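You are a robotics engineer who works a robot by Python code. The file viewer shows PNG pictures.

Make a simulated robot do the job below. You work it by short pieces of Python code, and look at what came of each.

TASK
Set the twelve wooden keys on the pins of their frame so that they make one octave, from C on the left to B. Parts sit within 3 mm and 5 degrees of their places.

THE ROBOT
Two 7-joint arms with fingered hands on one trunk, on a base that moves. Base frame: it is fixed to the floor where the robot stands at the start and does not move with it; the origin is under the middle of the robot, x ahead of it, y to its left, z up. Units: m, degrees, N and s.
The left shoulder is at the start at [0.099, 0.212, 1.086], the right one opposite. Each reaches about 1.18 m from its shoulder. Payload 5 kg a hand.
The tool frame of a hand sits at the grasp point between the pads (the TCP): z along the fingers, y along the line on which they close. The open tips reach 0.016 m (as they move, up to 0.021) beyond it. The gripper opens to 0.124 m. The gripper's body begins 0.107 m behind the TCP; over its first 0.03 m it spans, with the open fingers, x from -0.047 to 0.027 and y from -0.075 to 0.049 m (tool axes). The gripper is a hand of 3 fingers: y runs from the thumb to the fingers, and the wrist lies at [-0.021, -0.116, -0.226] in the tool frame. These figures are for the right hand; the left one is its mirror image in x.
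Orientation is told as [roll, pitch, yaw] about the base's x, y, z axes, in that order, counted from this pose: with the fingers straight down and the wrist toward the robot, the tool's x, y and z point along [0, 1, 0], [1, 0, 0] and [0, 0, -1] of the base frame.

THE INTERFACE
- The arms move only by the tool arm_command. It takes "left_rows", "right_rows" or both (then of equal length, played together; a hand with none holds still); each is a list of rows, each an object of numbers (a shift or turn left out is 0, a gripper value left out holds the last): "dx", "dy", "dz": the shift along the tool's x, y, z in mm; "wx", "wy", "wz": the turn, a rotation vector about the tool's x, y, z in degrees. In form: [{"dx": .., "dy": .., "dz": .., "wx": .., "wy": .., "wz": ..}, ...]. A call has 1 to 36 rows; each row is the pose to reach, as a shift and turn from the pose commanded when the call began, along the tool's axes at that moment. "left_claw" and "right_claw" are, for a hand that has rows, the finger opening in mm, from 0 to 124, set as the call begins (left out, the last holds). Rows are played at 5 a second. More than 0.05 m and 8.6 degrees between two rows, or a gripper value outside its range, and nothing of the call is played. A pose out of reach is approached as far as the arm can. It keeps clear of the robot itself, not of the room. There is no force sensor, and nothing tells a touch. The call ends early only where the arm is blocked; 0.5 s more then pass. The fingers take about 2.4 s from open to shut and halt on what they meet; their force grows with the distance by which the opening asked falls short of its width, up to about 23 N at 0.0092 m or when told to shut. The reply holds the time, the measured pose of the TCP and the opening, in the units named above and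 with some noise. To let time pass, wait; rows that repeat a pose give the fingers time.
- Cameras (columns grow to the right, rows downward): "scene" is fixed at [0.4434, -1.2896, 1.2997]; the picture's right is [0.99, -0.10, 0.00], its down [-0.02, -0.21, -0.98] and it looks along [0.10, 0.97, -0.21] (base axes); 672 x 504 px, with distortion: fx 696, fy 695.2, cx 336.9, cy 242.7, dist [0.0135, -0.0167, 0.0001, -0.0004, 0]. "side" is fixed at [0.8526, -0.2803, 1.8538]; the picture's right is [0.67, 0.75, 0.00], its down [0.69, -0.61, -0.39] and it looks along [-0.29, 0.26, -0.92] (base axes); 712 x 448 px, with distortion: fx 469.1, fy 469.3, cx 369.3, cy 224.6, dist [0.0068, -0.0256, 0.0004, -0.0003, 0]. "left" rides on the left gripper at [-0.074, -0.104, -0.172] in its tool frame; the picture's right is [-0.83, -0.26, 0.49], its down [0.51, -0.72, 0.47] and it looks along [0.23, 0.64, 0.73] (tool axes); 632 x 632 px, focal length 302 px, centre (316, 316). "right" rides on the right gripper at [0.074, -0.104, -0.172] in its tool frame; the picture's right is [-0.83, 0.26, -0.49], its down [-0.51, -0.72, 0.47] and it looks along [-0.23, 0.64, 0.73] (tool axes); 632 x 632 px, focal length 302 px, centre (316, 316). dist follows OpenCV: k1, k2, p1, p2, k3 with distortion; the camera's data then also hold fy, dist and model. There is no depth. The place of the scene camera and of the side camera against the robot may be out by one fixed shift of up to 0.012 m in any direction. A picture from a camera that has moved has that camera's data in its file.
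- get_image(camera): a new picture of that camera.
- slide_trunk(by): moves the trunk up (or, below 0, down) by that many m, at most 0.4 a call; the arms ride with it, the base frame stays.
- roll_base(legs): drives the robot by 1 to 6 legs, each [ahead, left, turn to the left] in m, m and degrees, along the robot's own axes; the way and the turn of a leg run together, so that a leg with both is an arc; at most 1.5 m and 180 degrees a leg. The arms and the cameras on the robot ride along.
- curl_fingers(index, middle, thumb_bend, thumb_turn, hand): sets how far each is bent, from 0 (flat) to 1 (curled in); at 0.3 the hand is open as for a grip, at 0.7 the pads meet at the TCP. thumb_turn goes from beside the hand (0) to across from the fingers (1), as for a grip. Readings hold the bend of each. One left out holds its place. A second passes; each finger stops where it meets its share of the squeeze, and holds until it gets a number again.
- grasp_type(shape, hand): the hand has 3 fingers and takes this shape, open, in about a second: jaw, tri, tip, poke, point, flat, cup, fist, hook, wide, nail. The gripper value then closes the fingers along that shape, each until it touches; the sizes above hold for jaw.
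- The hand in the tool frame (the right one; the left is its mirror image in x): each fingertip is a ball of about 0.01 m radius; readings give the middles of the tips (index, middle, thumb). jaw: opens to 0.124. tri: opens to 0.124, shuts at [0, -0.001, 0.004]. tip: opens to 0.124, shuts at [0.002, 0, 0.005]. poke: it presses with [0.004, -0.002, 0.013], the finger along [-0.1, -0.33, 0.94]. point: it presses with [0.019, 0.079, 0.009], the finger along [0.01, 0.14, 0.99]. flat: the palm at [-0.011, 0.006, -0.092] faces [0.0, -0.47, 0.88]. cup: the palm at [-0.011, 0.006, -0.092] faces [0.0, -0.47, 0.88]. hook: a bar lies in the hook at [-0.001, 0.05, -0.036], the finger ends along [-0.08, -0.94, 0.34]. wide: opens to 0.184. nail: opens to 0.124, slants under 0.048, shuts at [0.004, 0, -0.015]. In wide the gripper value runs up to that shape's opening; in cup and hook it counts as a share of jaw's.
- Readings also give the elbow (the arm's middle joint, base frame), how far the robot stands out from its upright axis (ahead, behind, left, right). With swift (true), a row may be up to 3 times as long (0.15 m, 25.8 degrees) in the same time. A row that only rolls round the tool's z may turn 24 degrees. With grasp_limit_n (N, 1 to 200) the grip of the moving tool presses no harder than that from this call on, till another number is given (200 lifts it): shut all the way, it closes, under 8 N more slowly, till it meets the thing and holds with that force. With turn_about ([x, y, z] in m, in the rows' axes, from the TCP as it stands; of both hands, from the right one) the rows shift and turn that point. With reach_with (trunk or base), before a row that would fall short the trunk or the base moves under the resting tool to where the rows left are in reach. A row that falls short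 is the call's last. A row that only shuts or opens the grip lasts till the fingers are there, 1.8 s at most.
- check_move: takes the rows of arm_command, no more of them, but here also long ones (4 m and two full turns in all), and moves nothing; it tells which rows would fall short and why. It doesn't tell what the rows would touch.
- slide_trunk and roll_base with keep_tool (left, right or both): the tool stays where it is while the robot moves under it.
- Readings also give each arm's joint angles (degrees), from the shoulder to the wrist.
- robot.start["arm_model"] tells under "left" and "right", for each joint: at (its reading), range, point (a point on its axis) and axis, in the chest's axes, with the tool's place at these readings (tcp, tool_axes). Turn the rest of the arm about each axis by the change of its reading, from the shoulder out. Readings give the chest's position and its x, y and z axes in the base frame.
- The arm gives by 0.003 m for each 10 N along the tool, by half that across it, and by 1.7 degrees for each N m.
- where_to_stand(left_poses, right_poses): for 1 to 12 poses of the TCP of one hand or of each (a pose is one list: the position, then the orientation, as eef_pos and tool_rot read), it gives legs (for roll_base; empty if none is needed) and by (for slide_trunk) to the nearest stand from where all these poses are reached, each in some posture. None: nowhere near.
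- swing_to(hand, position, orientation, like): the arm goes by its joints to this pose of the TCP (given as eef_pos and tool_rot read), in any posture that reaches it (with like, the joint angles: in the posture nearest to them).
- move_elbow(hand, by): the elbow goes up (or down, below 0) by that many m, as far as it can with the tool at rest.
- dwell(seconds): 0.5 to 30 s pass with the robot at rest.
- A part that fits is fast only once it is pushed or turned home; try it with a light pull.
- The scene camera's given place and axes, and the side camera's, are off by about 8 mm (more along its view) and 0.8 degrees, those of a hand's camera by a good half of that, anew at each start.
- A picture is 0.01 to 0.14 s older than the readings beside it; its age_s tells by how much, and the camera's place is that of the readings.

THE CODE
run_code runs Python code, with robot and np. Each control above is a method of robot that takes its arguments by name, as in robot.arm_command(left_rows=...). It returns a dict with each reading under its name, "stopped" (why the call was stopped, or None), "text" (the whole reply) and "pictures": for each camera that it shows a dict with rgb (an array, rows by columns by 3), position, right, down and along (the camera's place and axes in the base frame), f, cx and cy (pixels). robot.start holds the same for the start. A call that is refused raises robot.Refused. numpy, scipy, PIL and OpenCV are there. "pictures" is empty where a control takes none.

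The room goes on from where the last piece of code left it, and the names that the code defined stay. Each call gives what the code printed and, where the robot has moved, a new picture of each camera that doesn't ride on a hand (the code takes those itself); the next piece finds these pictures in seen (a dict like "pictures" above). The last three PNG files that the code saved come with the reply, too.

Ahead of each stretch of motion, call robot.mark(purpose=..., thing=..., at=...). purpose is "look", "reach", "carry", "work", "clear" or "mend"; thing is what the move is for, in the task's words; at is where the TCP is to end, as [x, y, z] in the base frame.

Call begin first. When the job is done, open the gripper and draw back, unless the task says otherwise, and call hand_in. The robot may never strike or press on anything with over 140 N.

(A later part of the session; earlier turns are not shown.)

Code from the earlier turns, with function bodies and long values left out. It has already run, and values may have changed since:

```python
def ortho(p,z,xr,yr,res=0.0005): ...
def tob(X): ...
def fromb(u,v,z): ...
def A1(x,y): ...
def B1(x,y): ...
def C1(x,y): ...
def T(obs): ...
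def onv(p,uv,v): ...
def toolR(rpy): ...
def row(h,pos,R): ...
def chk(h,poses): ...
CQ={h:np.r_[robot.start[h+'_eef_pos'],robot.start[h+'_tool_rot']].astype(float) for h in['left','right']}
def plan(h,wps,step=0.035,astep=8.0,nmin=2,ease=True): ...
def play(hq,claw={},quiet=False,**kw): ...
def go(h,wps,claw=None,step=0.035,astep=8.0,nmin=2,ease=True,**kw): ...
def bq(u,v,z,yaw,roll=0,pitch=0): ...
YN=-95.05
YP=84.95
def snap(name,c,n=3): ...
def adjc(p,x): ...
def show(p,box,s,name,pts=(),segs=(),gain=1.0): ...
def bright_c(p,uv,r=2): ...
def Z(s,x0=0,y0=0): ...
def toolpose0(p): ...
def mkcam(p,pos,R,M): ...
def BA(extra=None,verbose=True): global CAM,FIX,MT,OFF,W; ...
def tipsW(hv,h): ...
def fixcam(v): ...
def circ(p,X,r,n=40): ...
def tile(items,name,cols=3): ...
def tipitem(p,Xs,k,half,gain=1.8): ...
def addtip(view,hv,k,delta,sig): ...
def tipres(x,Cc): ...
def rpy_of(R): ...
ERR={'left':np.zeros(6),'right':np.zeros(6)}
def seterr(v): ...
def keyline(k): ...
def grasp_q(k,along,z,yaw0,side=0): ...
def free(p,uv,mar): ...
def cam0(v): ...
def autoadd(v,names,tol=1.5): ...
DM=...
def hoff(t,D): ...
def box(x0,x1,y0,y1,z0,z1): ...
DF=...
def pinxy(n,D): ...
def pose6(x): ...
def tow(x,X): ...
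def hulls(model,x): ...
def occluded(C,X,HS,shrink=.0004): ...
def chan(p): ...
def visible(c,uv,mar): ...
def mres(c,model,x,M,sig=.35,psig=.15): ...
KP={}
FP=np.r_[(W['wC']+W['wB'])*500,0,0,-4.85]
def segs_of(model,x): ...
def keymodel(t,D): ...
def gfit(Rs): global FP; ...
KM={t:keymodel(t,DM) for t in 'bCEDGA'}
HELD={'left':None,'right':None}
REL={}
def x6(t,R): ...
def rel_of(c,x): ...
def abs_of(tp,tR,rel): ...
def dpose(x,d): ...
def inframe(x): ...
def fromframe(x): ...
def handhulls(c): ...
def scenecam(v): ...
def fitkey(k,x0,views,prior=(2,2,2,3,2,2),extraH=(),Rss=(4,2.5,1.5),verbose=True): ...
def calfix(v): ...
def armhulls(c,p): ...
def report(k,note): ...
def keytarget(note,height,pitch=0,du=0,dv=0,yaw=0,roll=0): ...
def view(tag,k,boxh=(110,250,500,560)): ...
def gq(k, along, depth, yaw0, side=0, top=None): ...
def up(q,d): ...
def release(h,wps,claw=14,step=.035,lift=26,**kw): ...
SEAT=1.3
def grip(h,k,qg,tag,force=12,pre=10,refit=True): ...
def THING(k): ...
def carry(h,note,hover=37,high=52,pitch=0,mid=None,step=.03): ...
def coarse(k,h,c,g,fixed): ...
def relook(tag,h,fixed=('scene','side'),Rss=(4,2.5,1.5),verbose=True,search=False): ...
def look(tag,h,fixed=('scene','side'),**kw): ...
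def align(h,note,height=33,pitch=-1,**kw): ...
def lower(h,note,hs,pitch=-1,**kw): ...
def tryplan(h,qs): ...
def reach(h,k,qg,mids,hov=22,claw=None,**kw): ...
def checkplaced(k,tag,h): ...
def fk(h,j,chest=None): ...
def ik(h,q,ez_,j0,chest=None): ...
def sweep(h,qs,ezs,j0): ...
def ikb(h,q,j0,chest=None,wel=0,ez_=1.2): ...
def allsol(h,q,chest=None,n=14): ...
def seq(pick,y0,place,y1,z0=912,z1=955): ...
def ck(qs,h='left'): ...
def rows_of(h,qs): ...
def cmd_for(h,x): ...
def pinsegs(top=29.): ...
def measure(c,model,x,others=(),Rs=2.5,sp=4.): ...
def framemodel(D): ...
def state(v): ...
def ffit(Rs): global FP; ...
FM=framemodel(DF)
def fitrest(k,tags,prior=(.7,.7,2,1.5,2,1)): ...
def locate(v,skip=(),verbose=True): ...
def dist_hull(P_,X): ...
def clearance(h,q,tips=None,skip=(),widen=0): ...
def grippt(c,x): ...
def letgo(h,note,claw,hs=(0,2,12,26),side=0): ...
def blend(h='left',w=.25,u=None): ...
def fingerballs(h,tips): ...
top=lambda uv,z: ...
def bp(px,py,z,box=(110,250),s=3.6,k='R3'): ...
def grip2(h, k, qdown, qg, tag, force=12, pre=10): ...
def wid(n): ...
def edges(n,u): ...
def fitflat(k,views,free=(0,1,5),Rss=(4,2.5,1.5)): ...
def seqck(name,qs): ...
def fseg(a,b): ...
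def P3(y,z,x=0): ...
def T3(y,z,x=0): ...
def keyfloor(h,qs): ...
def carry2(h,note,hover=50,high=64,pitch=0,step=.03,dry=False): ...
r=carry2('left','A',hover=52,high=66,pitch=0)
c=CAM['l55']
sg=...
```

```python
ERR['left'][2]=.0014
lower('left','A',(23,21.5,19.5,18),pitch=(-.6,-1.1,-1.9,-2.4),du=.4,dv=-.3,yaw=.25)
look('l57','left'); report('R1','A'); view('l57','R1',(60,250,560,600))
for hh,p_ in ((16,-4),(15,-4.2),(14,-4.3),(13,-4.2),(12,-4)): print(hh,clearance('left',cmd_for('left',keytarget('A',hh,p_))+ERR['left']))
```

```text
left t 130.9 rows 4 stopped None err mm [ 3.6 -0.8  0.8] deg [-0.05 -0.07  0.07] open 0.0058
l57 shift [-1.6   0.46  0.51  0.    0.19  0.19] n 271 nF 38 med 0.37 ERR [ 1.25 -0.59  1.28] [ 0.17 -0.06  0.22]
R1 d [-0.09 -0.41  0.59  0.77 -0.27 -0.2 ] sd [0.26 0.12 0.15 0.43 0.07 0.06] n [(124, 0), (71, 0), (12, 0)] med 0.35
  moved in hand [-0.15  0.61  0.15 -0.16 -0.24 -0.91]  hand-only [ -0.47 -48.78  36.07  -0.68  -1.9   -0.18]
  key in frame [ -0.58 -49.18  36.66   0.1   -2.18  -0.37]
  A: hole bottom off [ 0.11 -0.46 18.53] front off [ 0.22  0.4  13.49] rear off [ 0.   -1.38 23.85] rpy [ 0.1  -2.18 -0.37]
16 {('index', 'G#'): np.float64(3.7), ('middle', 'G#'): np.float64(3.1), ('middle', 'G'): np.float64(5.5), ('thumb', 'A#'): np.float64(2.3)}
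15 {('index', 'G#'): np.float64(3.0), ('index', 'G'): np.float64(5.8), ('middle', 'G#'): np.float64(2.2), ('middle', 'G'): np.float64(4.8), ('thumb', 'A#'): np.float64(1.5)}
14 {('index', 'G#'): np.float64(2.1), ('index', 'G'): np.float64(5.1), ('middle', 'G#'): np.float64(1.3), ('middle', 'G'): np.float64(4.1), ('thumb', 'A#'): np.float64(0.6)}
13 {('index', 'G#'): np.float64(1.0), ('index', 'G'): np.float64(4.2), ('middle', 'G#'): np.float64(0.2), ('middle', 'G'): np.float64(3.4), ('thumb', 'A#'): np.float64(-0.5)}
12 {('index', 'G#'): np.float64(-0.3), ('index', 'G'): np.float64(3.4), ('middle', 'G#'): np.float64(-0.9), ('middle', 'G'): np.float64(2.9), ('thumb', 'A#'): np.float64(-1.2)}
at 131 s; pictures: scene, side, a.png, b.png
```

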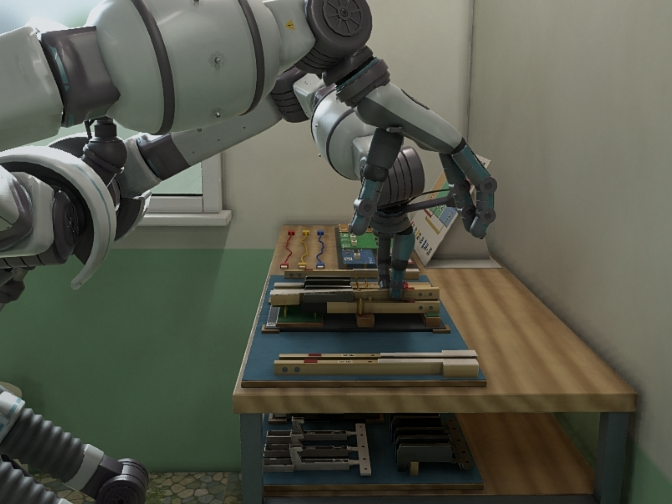

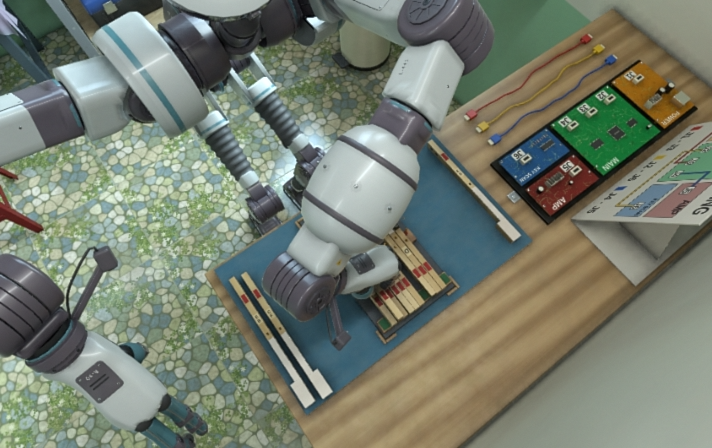

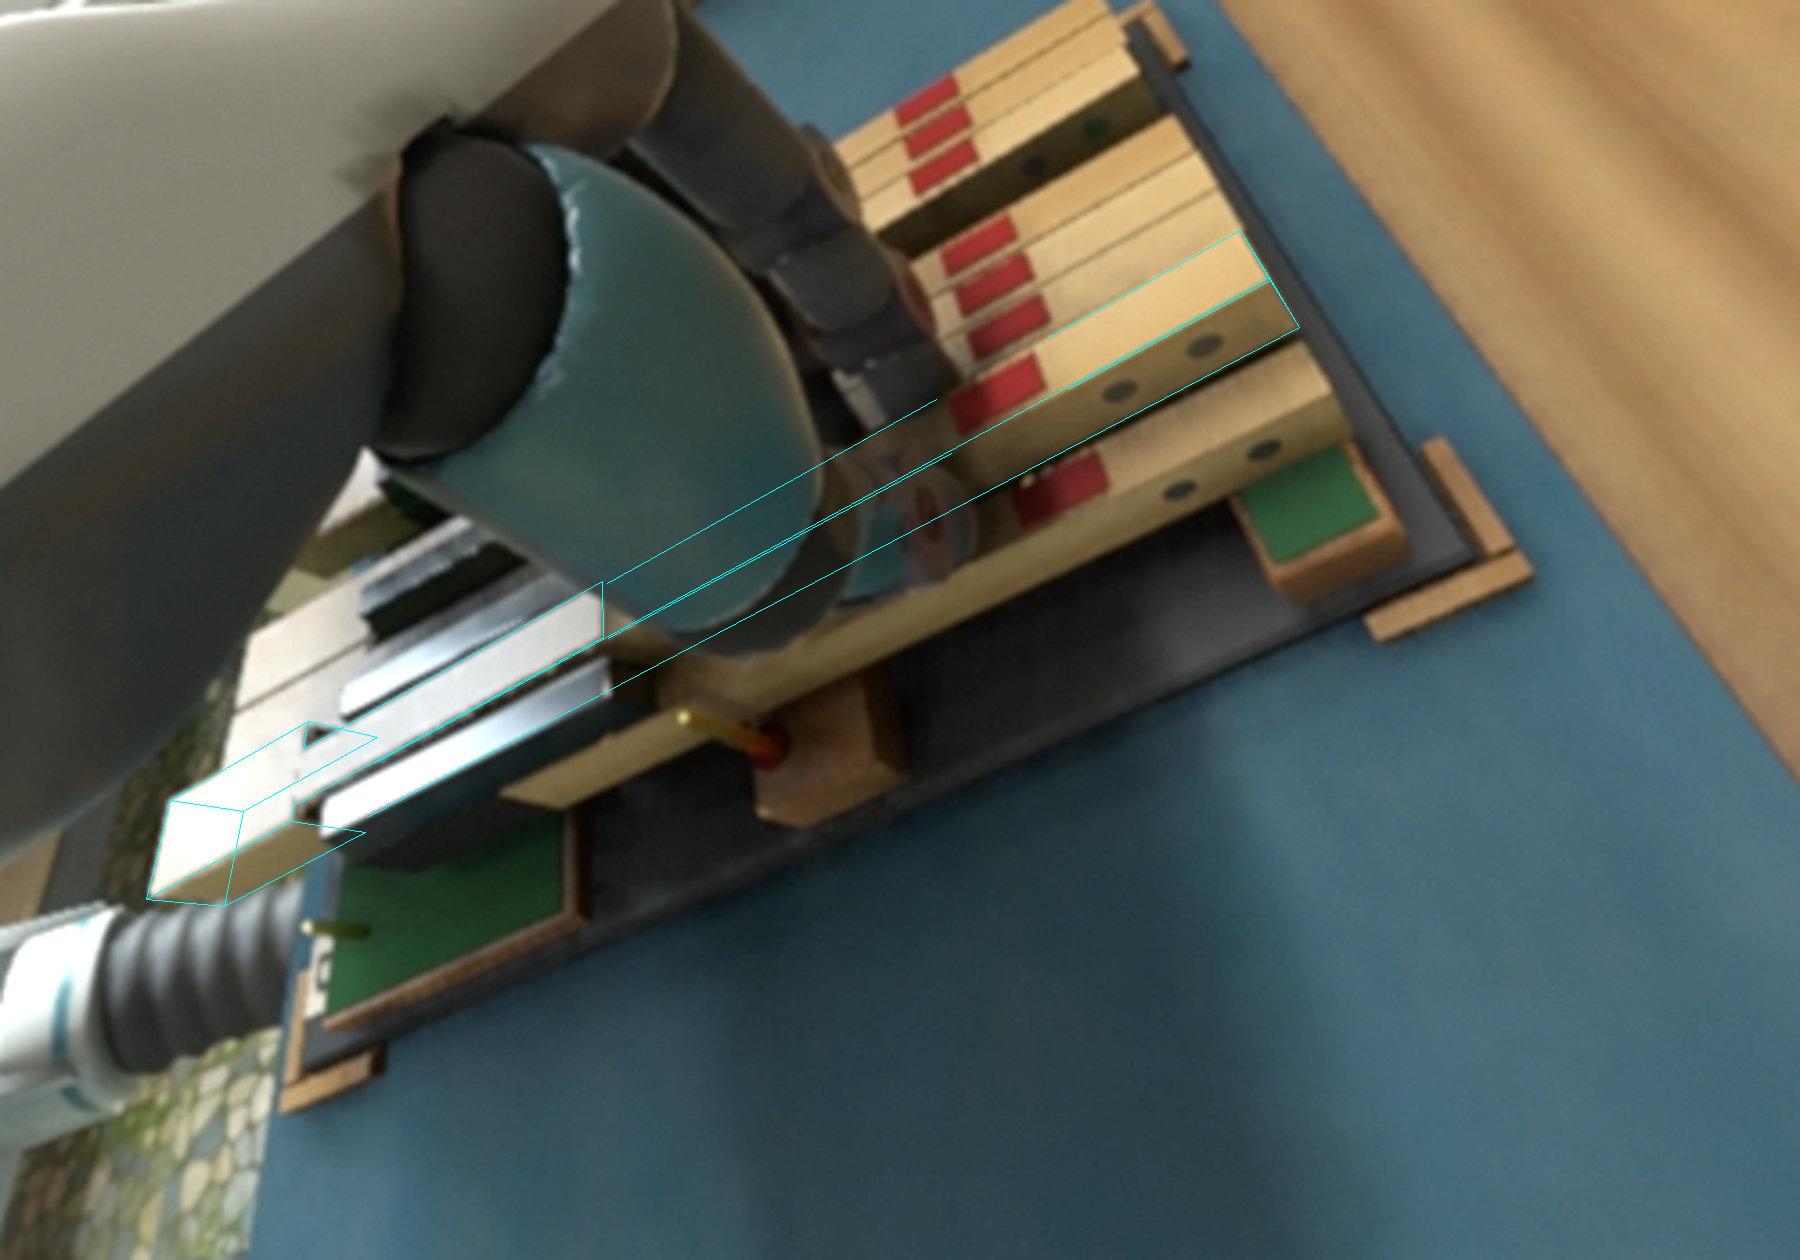

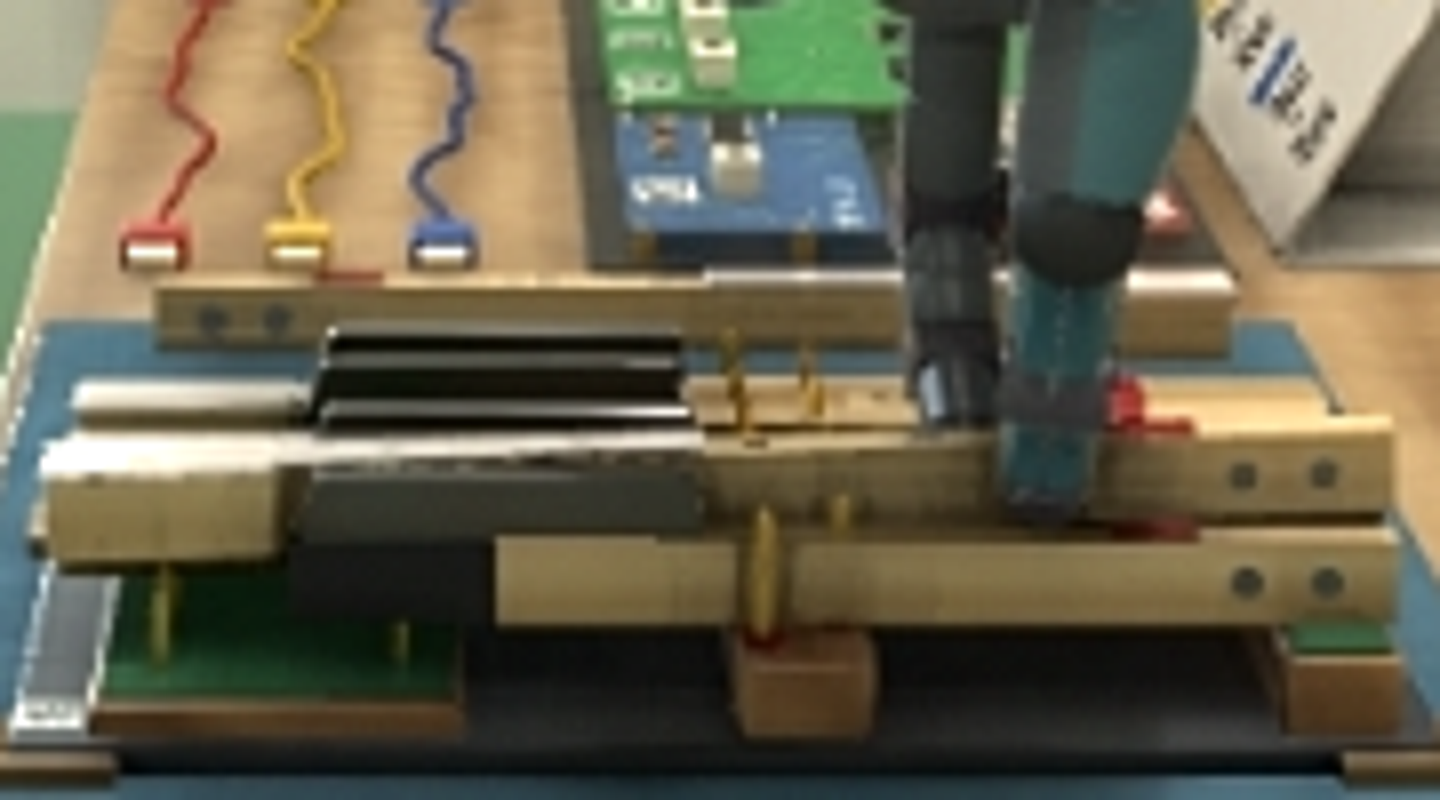

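```python
lower('left','A',(16.2,14.8,14),pitch=(-3.3,-4.1,-4.4),du=.6,dv=-.3,yaw=-.22)
look('l58','left'); report('R1','A'); view('l58','R1',(60,250,560,600))
print(clearance('left',np.r_[CAM['l58']['tp'],rpy_of(CAM['l58']['tR'])]))
```

```text
left t 131.7 rows 3 stopped None err mm [ 1.6 -0.8  0.3] deg [ 0.28 -0.22 -0.11] open 0.0058
l58 shift [-0.81  0.72  0.18  0.02 -0.01  0.2 ] n 273 nF 38 med 0.39 ERR [ 1.37 -0.57  0.86] [ 0.25 -0.19  0.09]
R1 d [-0.17 -0.38  0.53  0.67 -0.37 -0.26] sd [0.28 0.16 0.19 0.53 0.09 0.07] n [(84, 0), (46, 0), (13, 0)] med 0.45
  moved in hand [-0.09 -0.11  0.69  0.41  0.2  -0.09]  hand-only [ -0.59 -48.55  31.95  -0.16  -3.75  -0.18]
  key in frame [ -0.8  -48.93  32.48   0.53  -4.12  -0.44]
  A: hole bottom off [ 0.51 -0.08 14.37] front off [0.87 0.95 4.87] rear off [ 0.14 -1.16 24.42] rpy [ 0.53 -4.12 -0.44]
{('index', 'G#'): np.float64(1.8), ('index', 'G'): np.float64(5.2), ('middle', 'G#'): np.float64(1.0), ('middle', 'G'): np.float64(4.2), ('thumb', 'A#'): np.float64(0.3)}
at 132 s; pictures: scene, side, a.png, b.png
```

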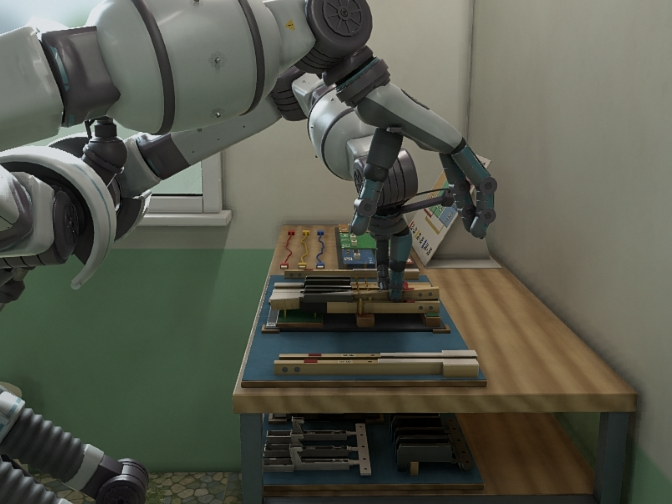

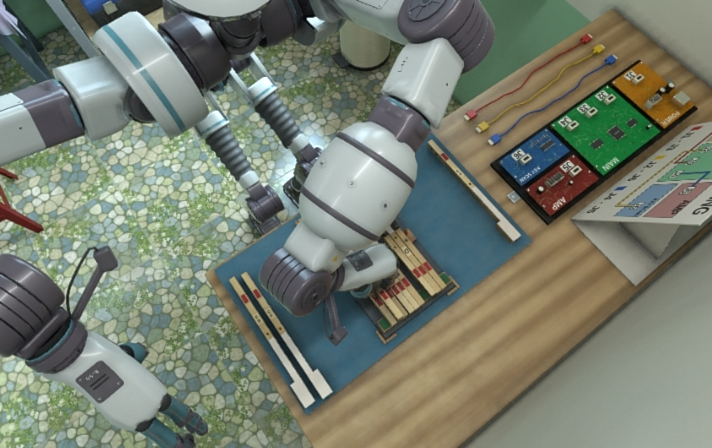

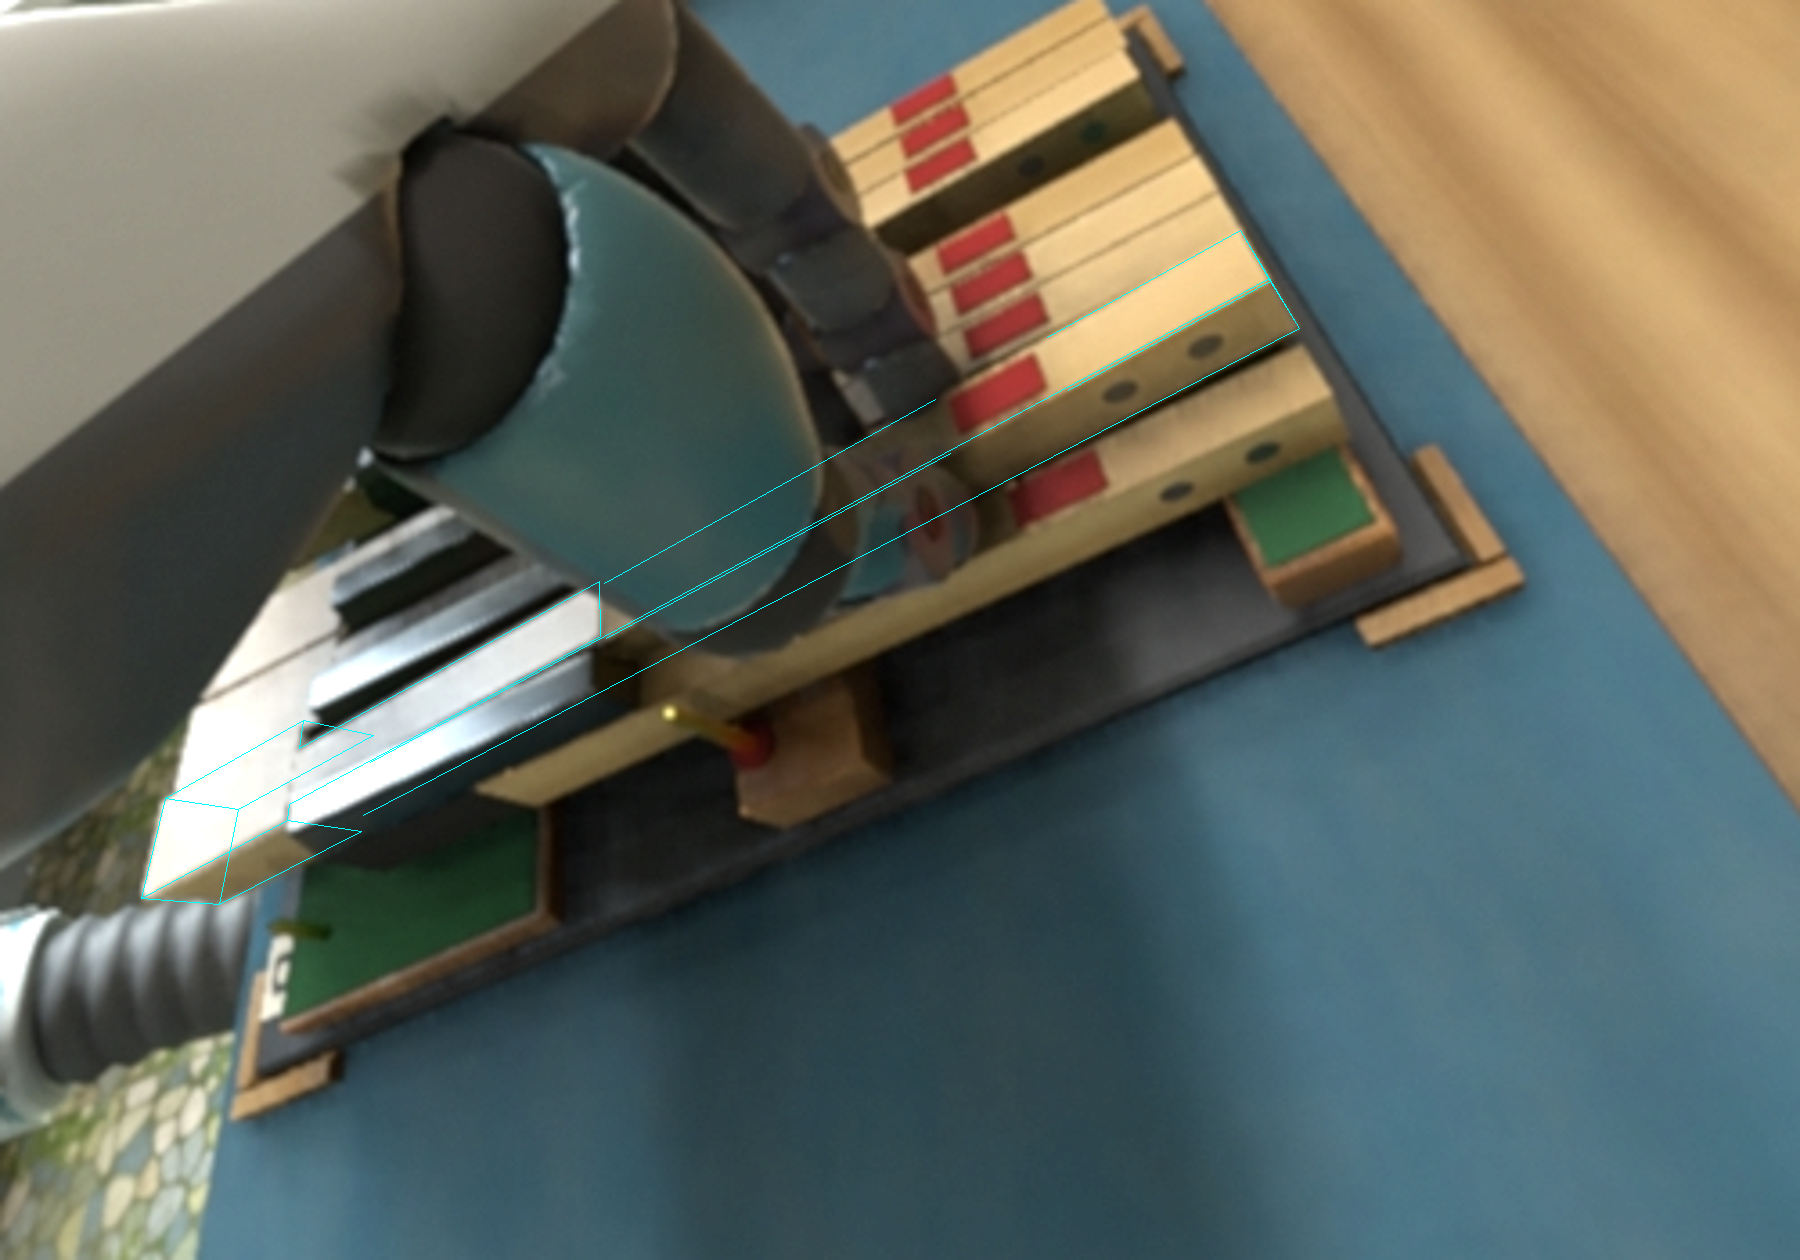

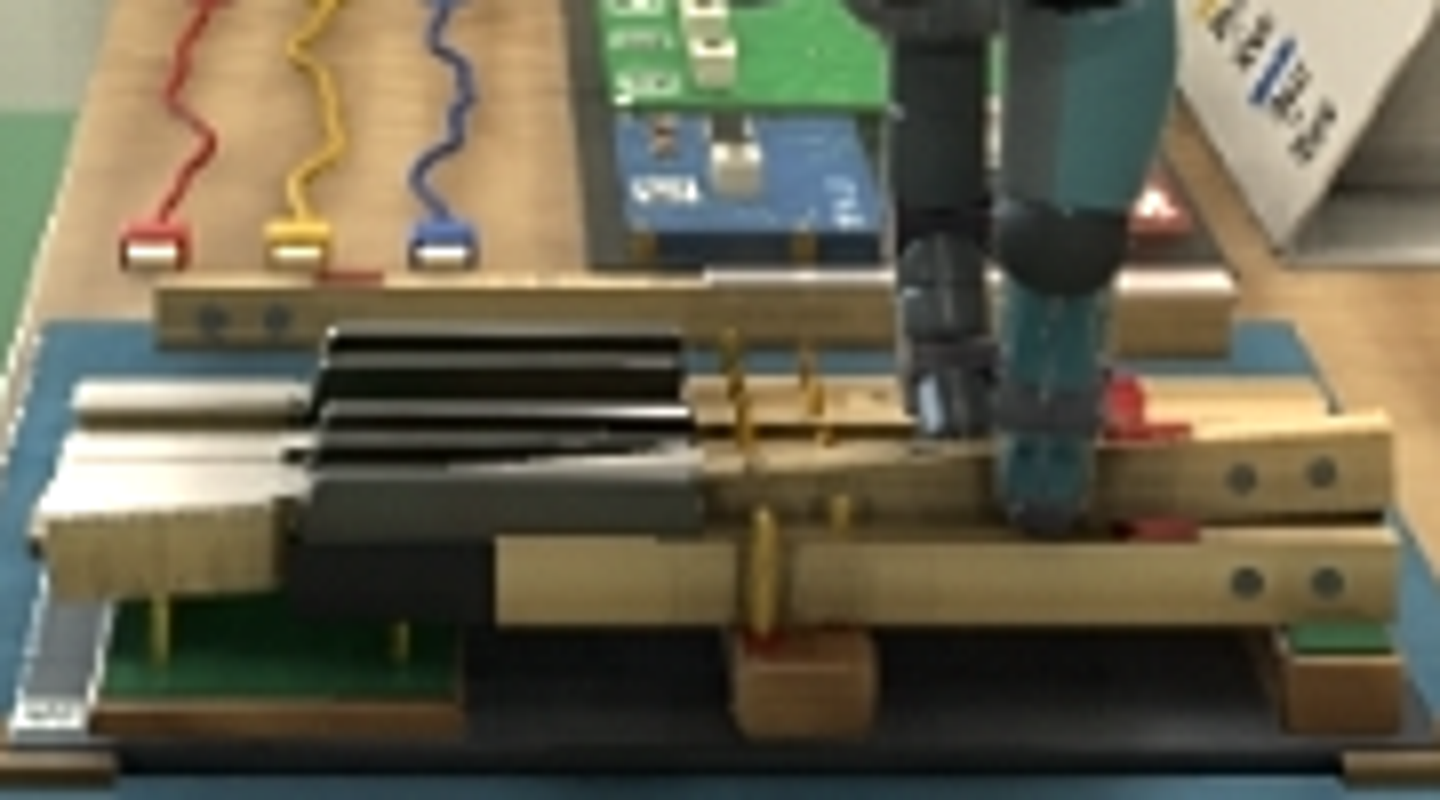

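```python
letgo('left','A',17,hs=(0,.3,2,12,24),side=0)
look('l59','left')
for x0 in (keytarget('A',5,1.5),keytarget('A',SEAT)):
    KP['R1']=x0; fitrest('R1',['l59'])
view('l59','R1',(60,250,560,600))
print(tob(KP['L1'][:3]/1000),KP['L1'])
```

```text
left t 134.1 rows 5 stopped None err mm [ 1.9 -1.2  0.9] deg [ 0.28 -0.22 -0.11] open 0.0175
l59 shift [-2.27  0.79 -0.32  0.01 -0.01  0.32] n 337 nF 38 med 0.43 ERR [-0.16 -0.67  0.73] [ 0.25 -0.14  0.13]
R1 d [ 0.37 -1.67  0.1   2.72 -0.09  0.26] sd [0.12 0.24 0.35 1.16 0.19 0.12] n [(46, 1), (26, 0), (2, 1)] med 0.75
  A: hole bottom off [ 0.4  -0.81  5.11] front off [ 0.43 -1.41  8.44] rear off [ 0.35 -0.18  1.68] rpy [2.73 1.41 0.26]
R1 d [ 0.73 -0.27  0.73 -1.54 -0.12 -0.37] sd [0.11 0.25 0.42 1.19 0.16 0.1 ] n [(26, 1), (16, 0), (2, 1)] med 0.38
  A: hole bottom off [ 0.76 -0.76  2.04] front off [0.78 0.1  1.71] rear off [ 0.76 -1.67  2.34] rpy [-1.54 -0.12 -0.37]
[[-11.266  266.9091 911.5732]] [636.0422 213.4036 911.5732   0.       0.     175.1193]
at 134 s; pictures: scene, side, a.png, b.png
```

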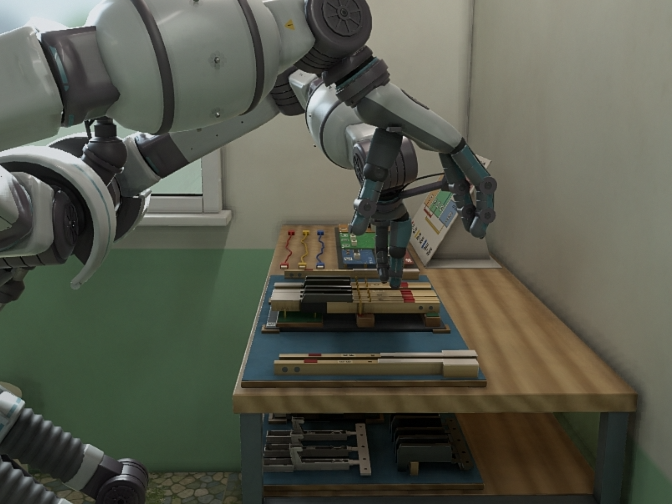

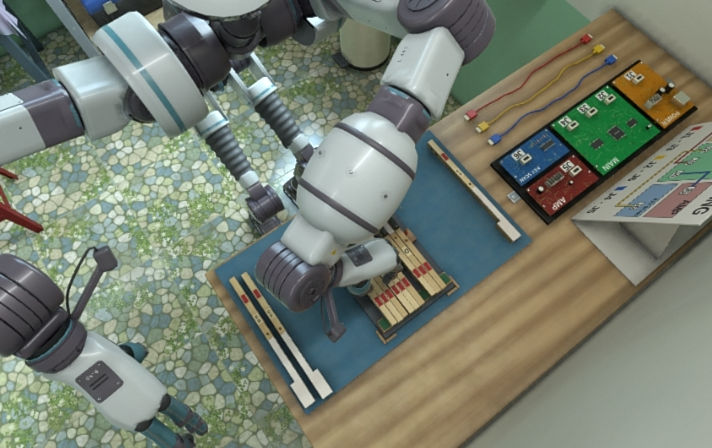

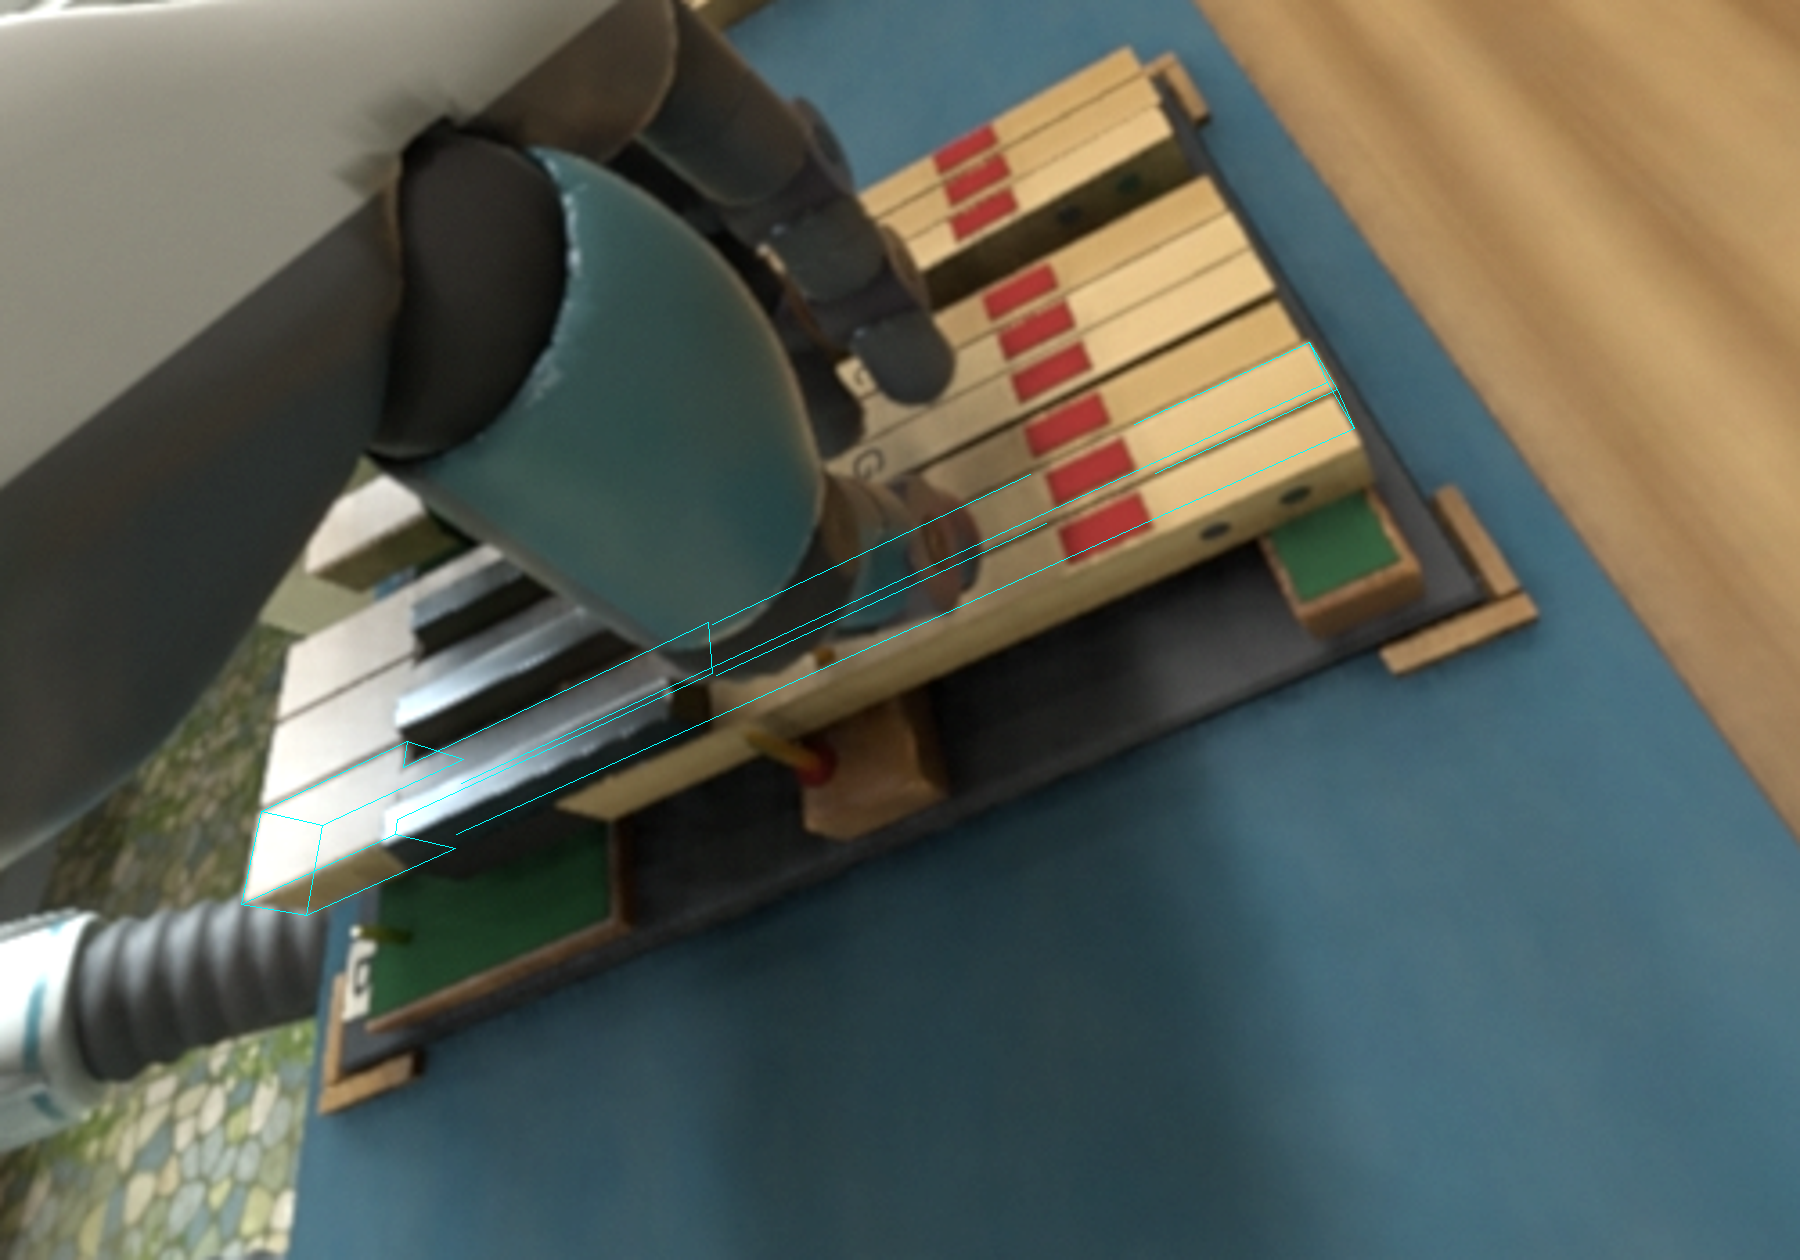

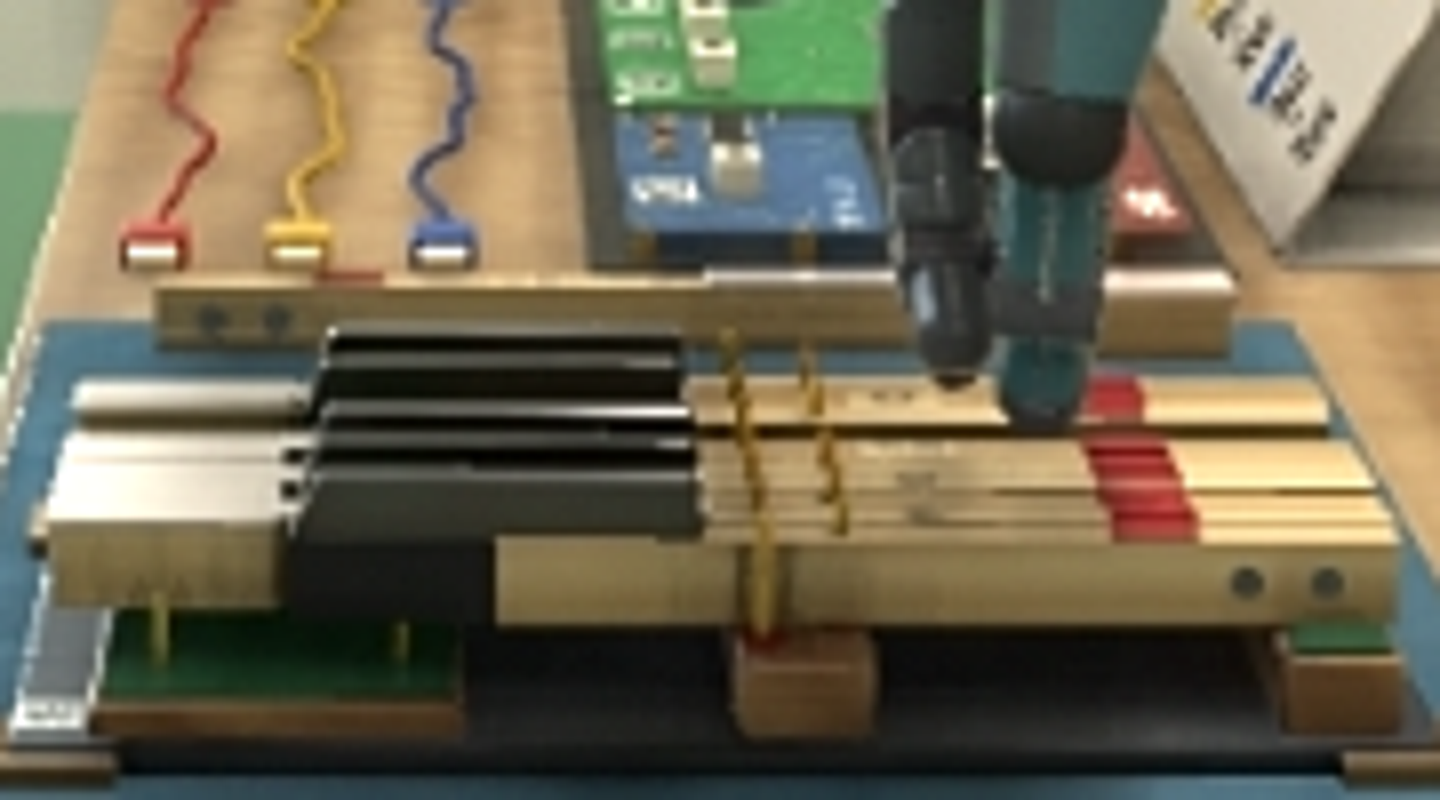

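```python
qg=gq('L1',62,3.9,YP,.8); print(tob(qg[:3]),qg[5])
ERR['left']=np.array([.0015,-.0006,.001,.1,-.1,.1])
u0,v0,z0=tob(CQ['left'][:3])[0]
wp=[bq(u0-30,v0+75,z0+3,YP),bq(-62,225,962,YP)]
seq=wp+[up(qg,22),qg,up(qg,85),bq(0,140,1005,-5),bq(62,18,1000,YN),bq(62,18,950,YN)]
t_=ck(seq); print(t_)
if 'every row' in t_:
    reach('left','L1',qg,wp,hov=22,claw=21,step=.04)
    look('l60','left'); KP['L1']=fitflat('L1',[CAM['l60']]); view('l60','L1',(60,250,560,632))
    print(clearance('left',gq('L1',62,3.9,YP,.8)))
```

```text
[[-73.2681 267.5259 912.1732]] 85.11928173847657
every row is in reach
left t 136.6 rows 11 stopped None err mm [-0.7 -1.4  1.9] deg [ 0.3   0.   -0.02] open 0.0212
  tips [[-0.008, 0.019, 0.0054], [0.0157, 0.0203, 0.005], [0.0009, -0.0208, 0.0038]] joints [161.7, 40.7, -122.8, 129.0, 96.6, -103.7, 162.7] elbow [0.4133, 0.4974, 1.3137]
l60 shift [-0.83 -1.9   0.89  0.    0.   -0.1 ] n 171 nF 0 med 0.06 ERR [-1.41 -3.95  2.99] [ 0.27 -0.04 -0.19]
L1 flat d [-0.    0.03  0.03] n [240] med 0.11
{('index', 'L1'): np.float64(4.3), ('middle', 'L1'): np.float64(5.3), ('thumb', 'L1'): np.float64(3.0)}
at 137 s; pictures: scene, side, a.png, b.png
```

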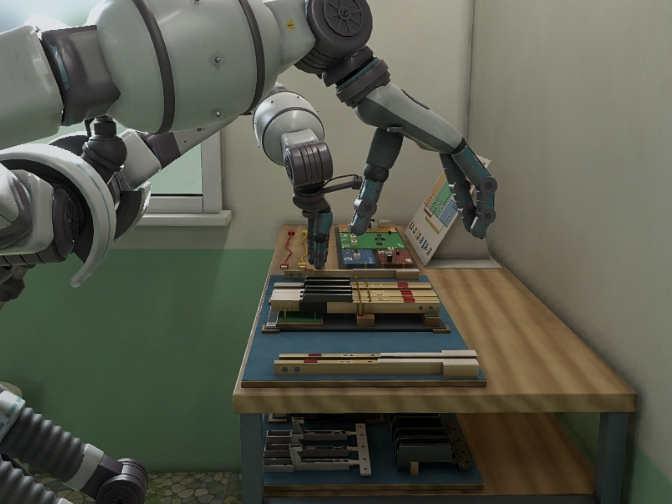

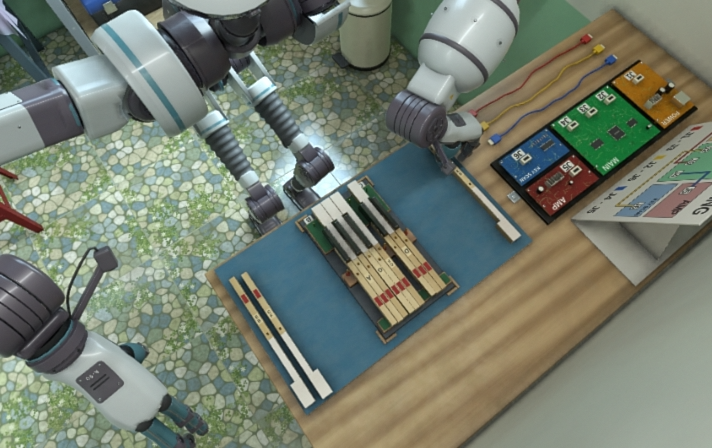

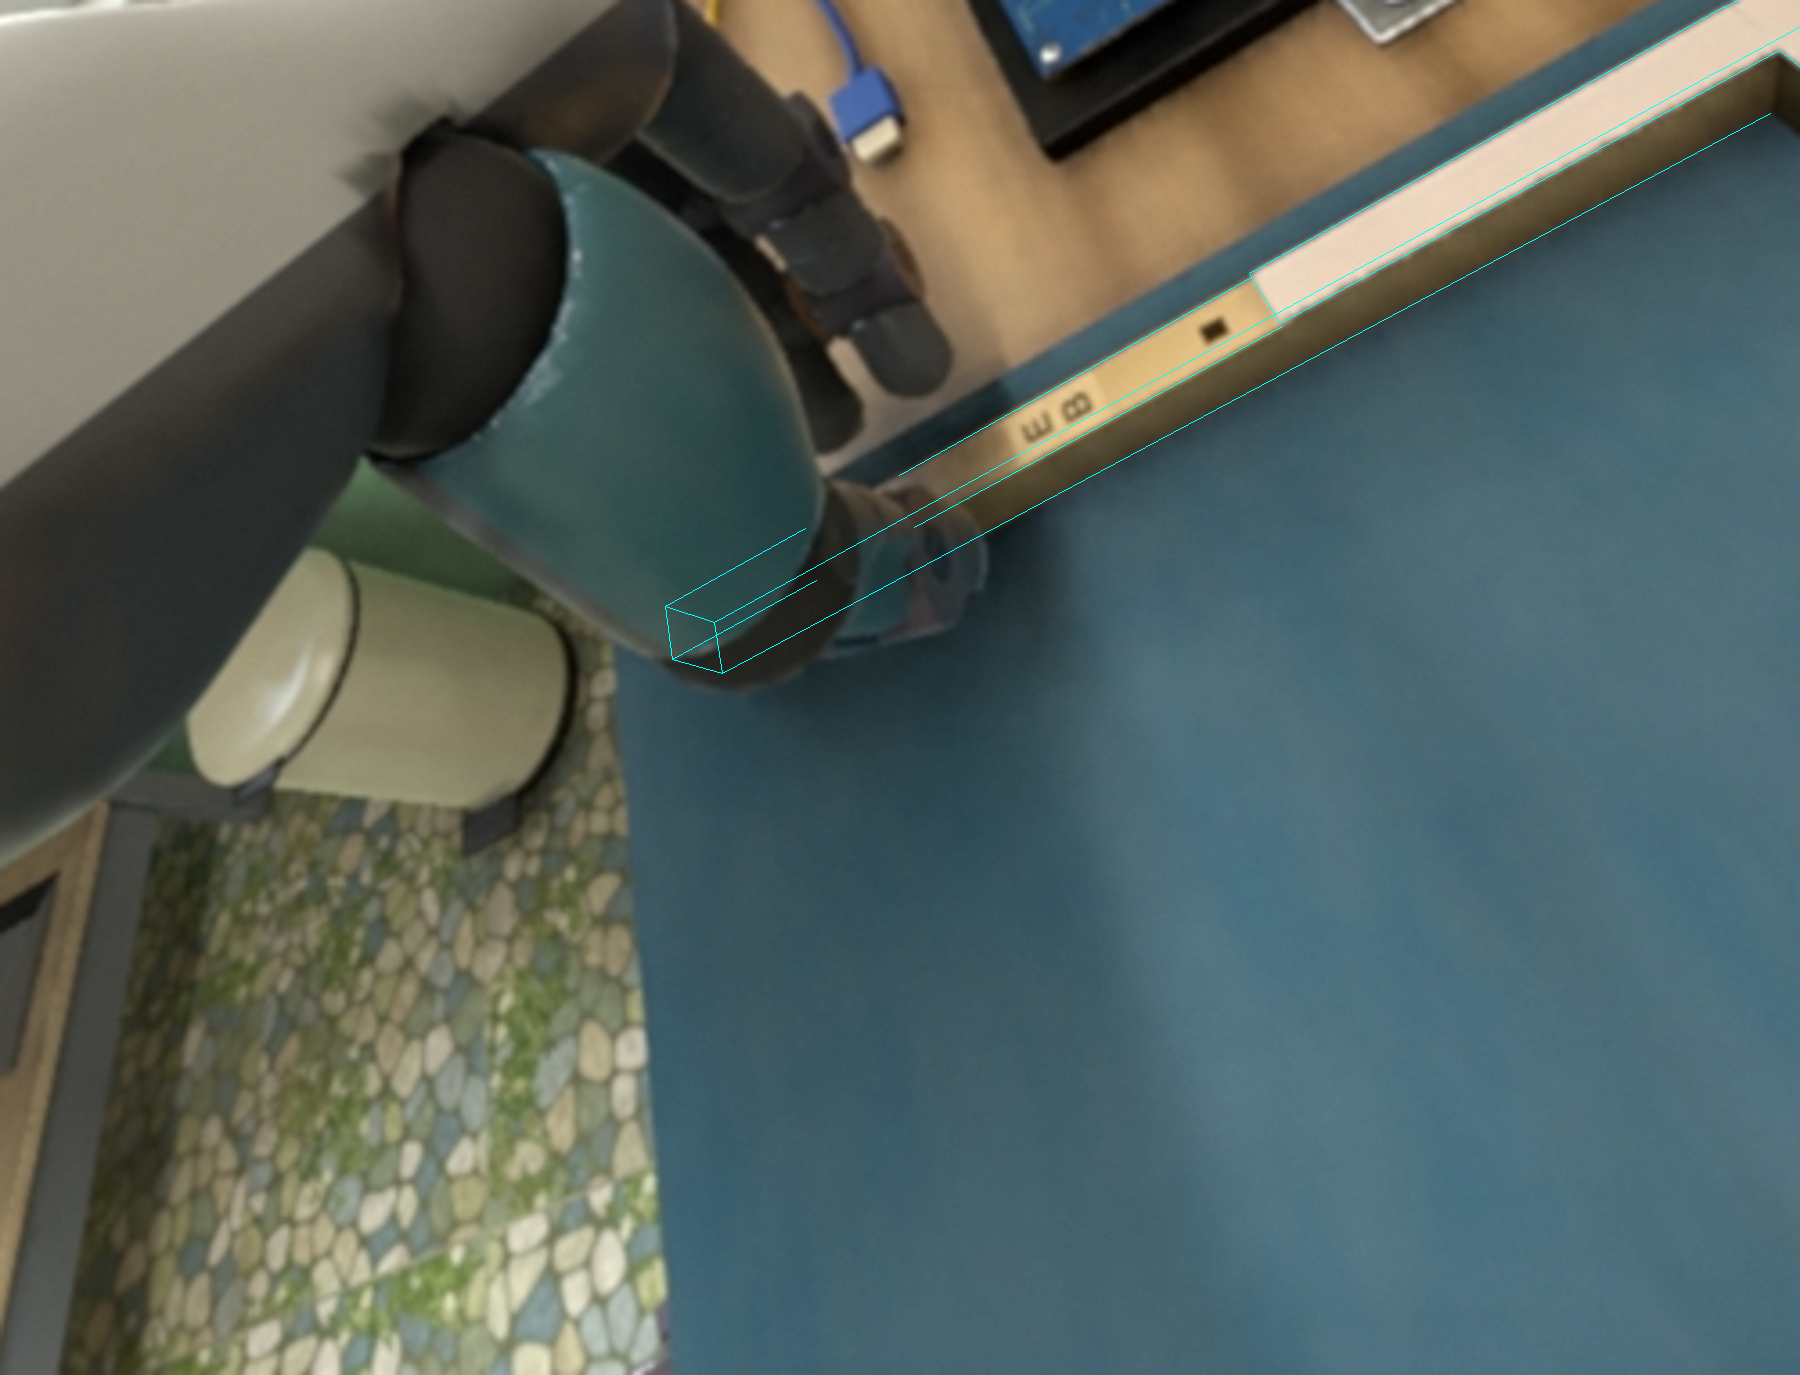

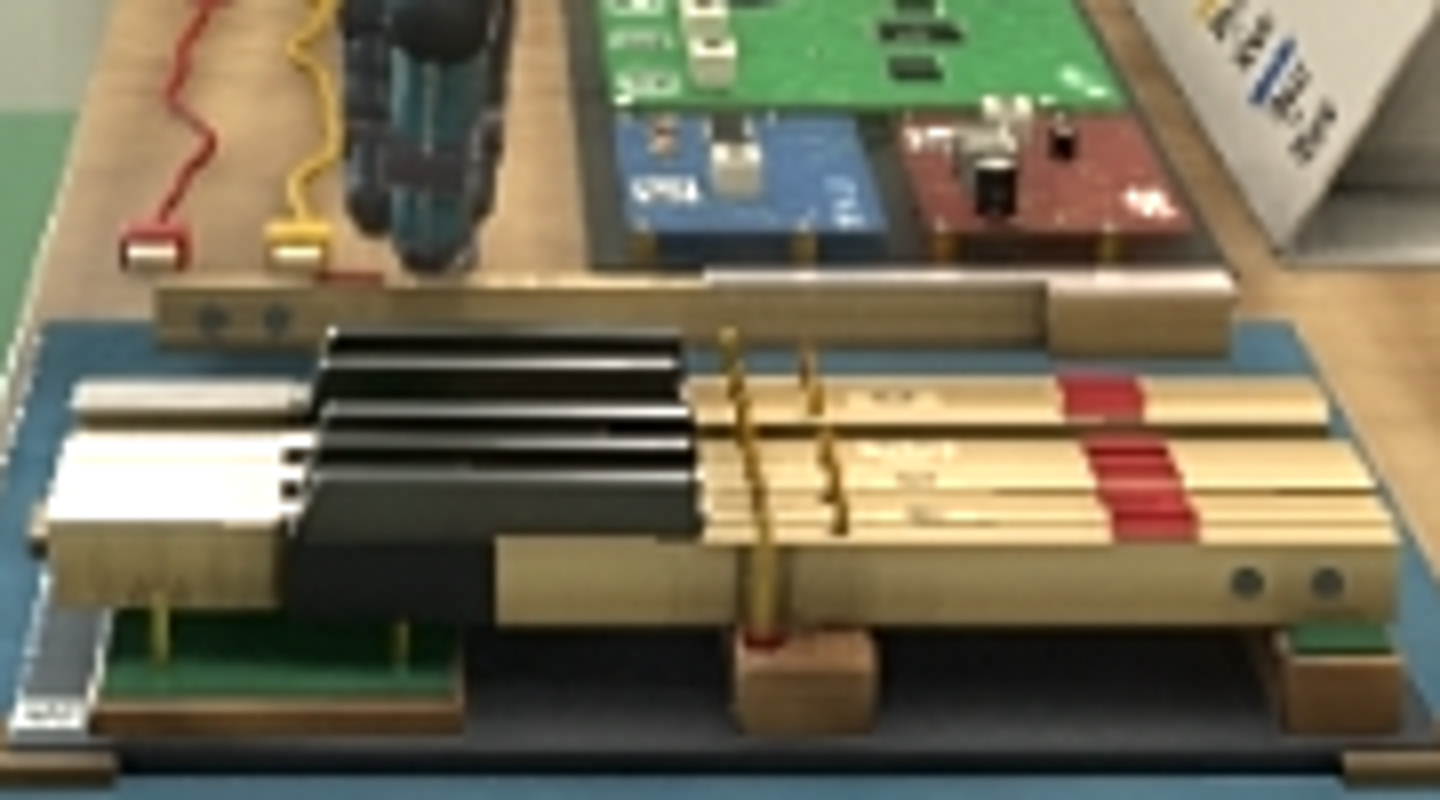

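```python
ERR['left'][:3]=[-.001,-.0034,.0019]
qd=gq('L1',62,3.9,YP,.4)
c=grip2('left','L1',qd,qd,'l61',force=16,pre=10) if False else None
robot.mark(purpose='reach',thing=THING('L1'),at=qd[:3].tolist())
qc=qd-ERR['left']; K0=KP['L1'].copy()
go('left',[up(qc,10),qc],step=.012,quiet=True)
snap('l61','left',2)['name']='l61'; c=locate('l61'); gp=grippt(c,K0); print(gp.round(2))
```

```text
left t 137.5 rows 2 stopped None err mm [-1.2 -0.4  2.3] deg [-0.13 -0.04  0.06] open 0.0212
l61 shift [-0.26 -1.04 -0.49  0.    0.   -0.01] n 177 nF 0 med 0.08 ERR [-1.58 -2.84  2.13] [-0.1  -0.05  0.06]
[62.6  -0.91 -3.67]
at 138 s; pictures: scene, side
```

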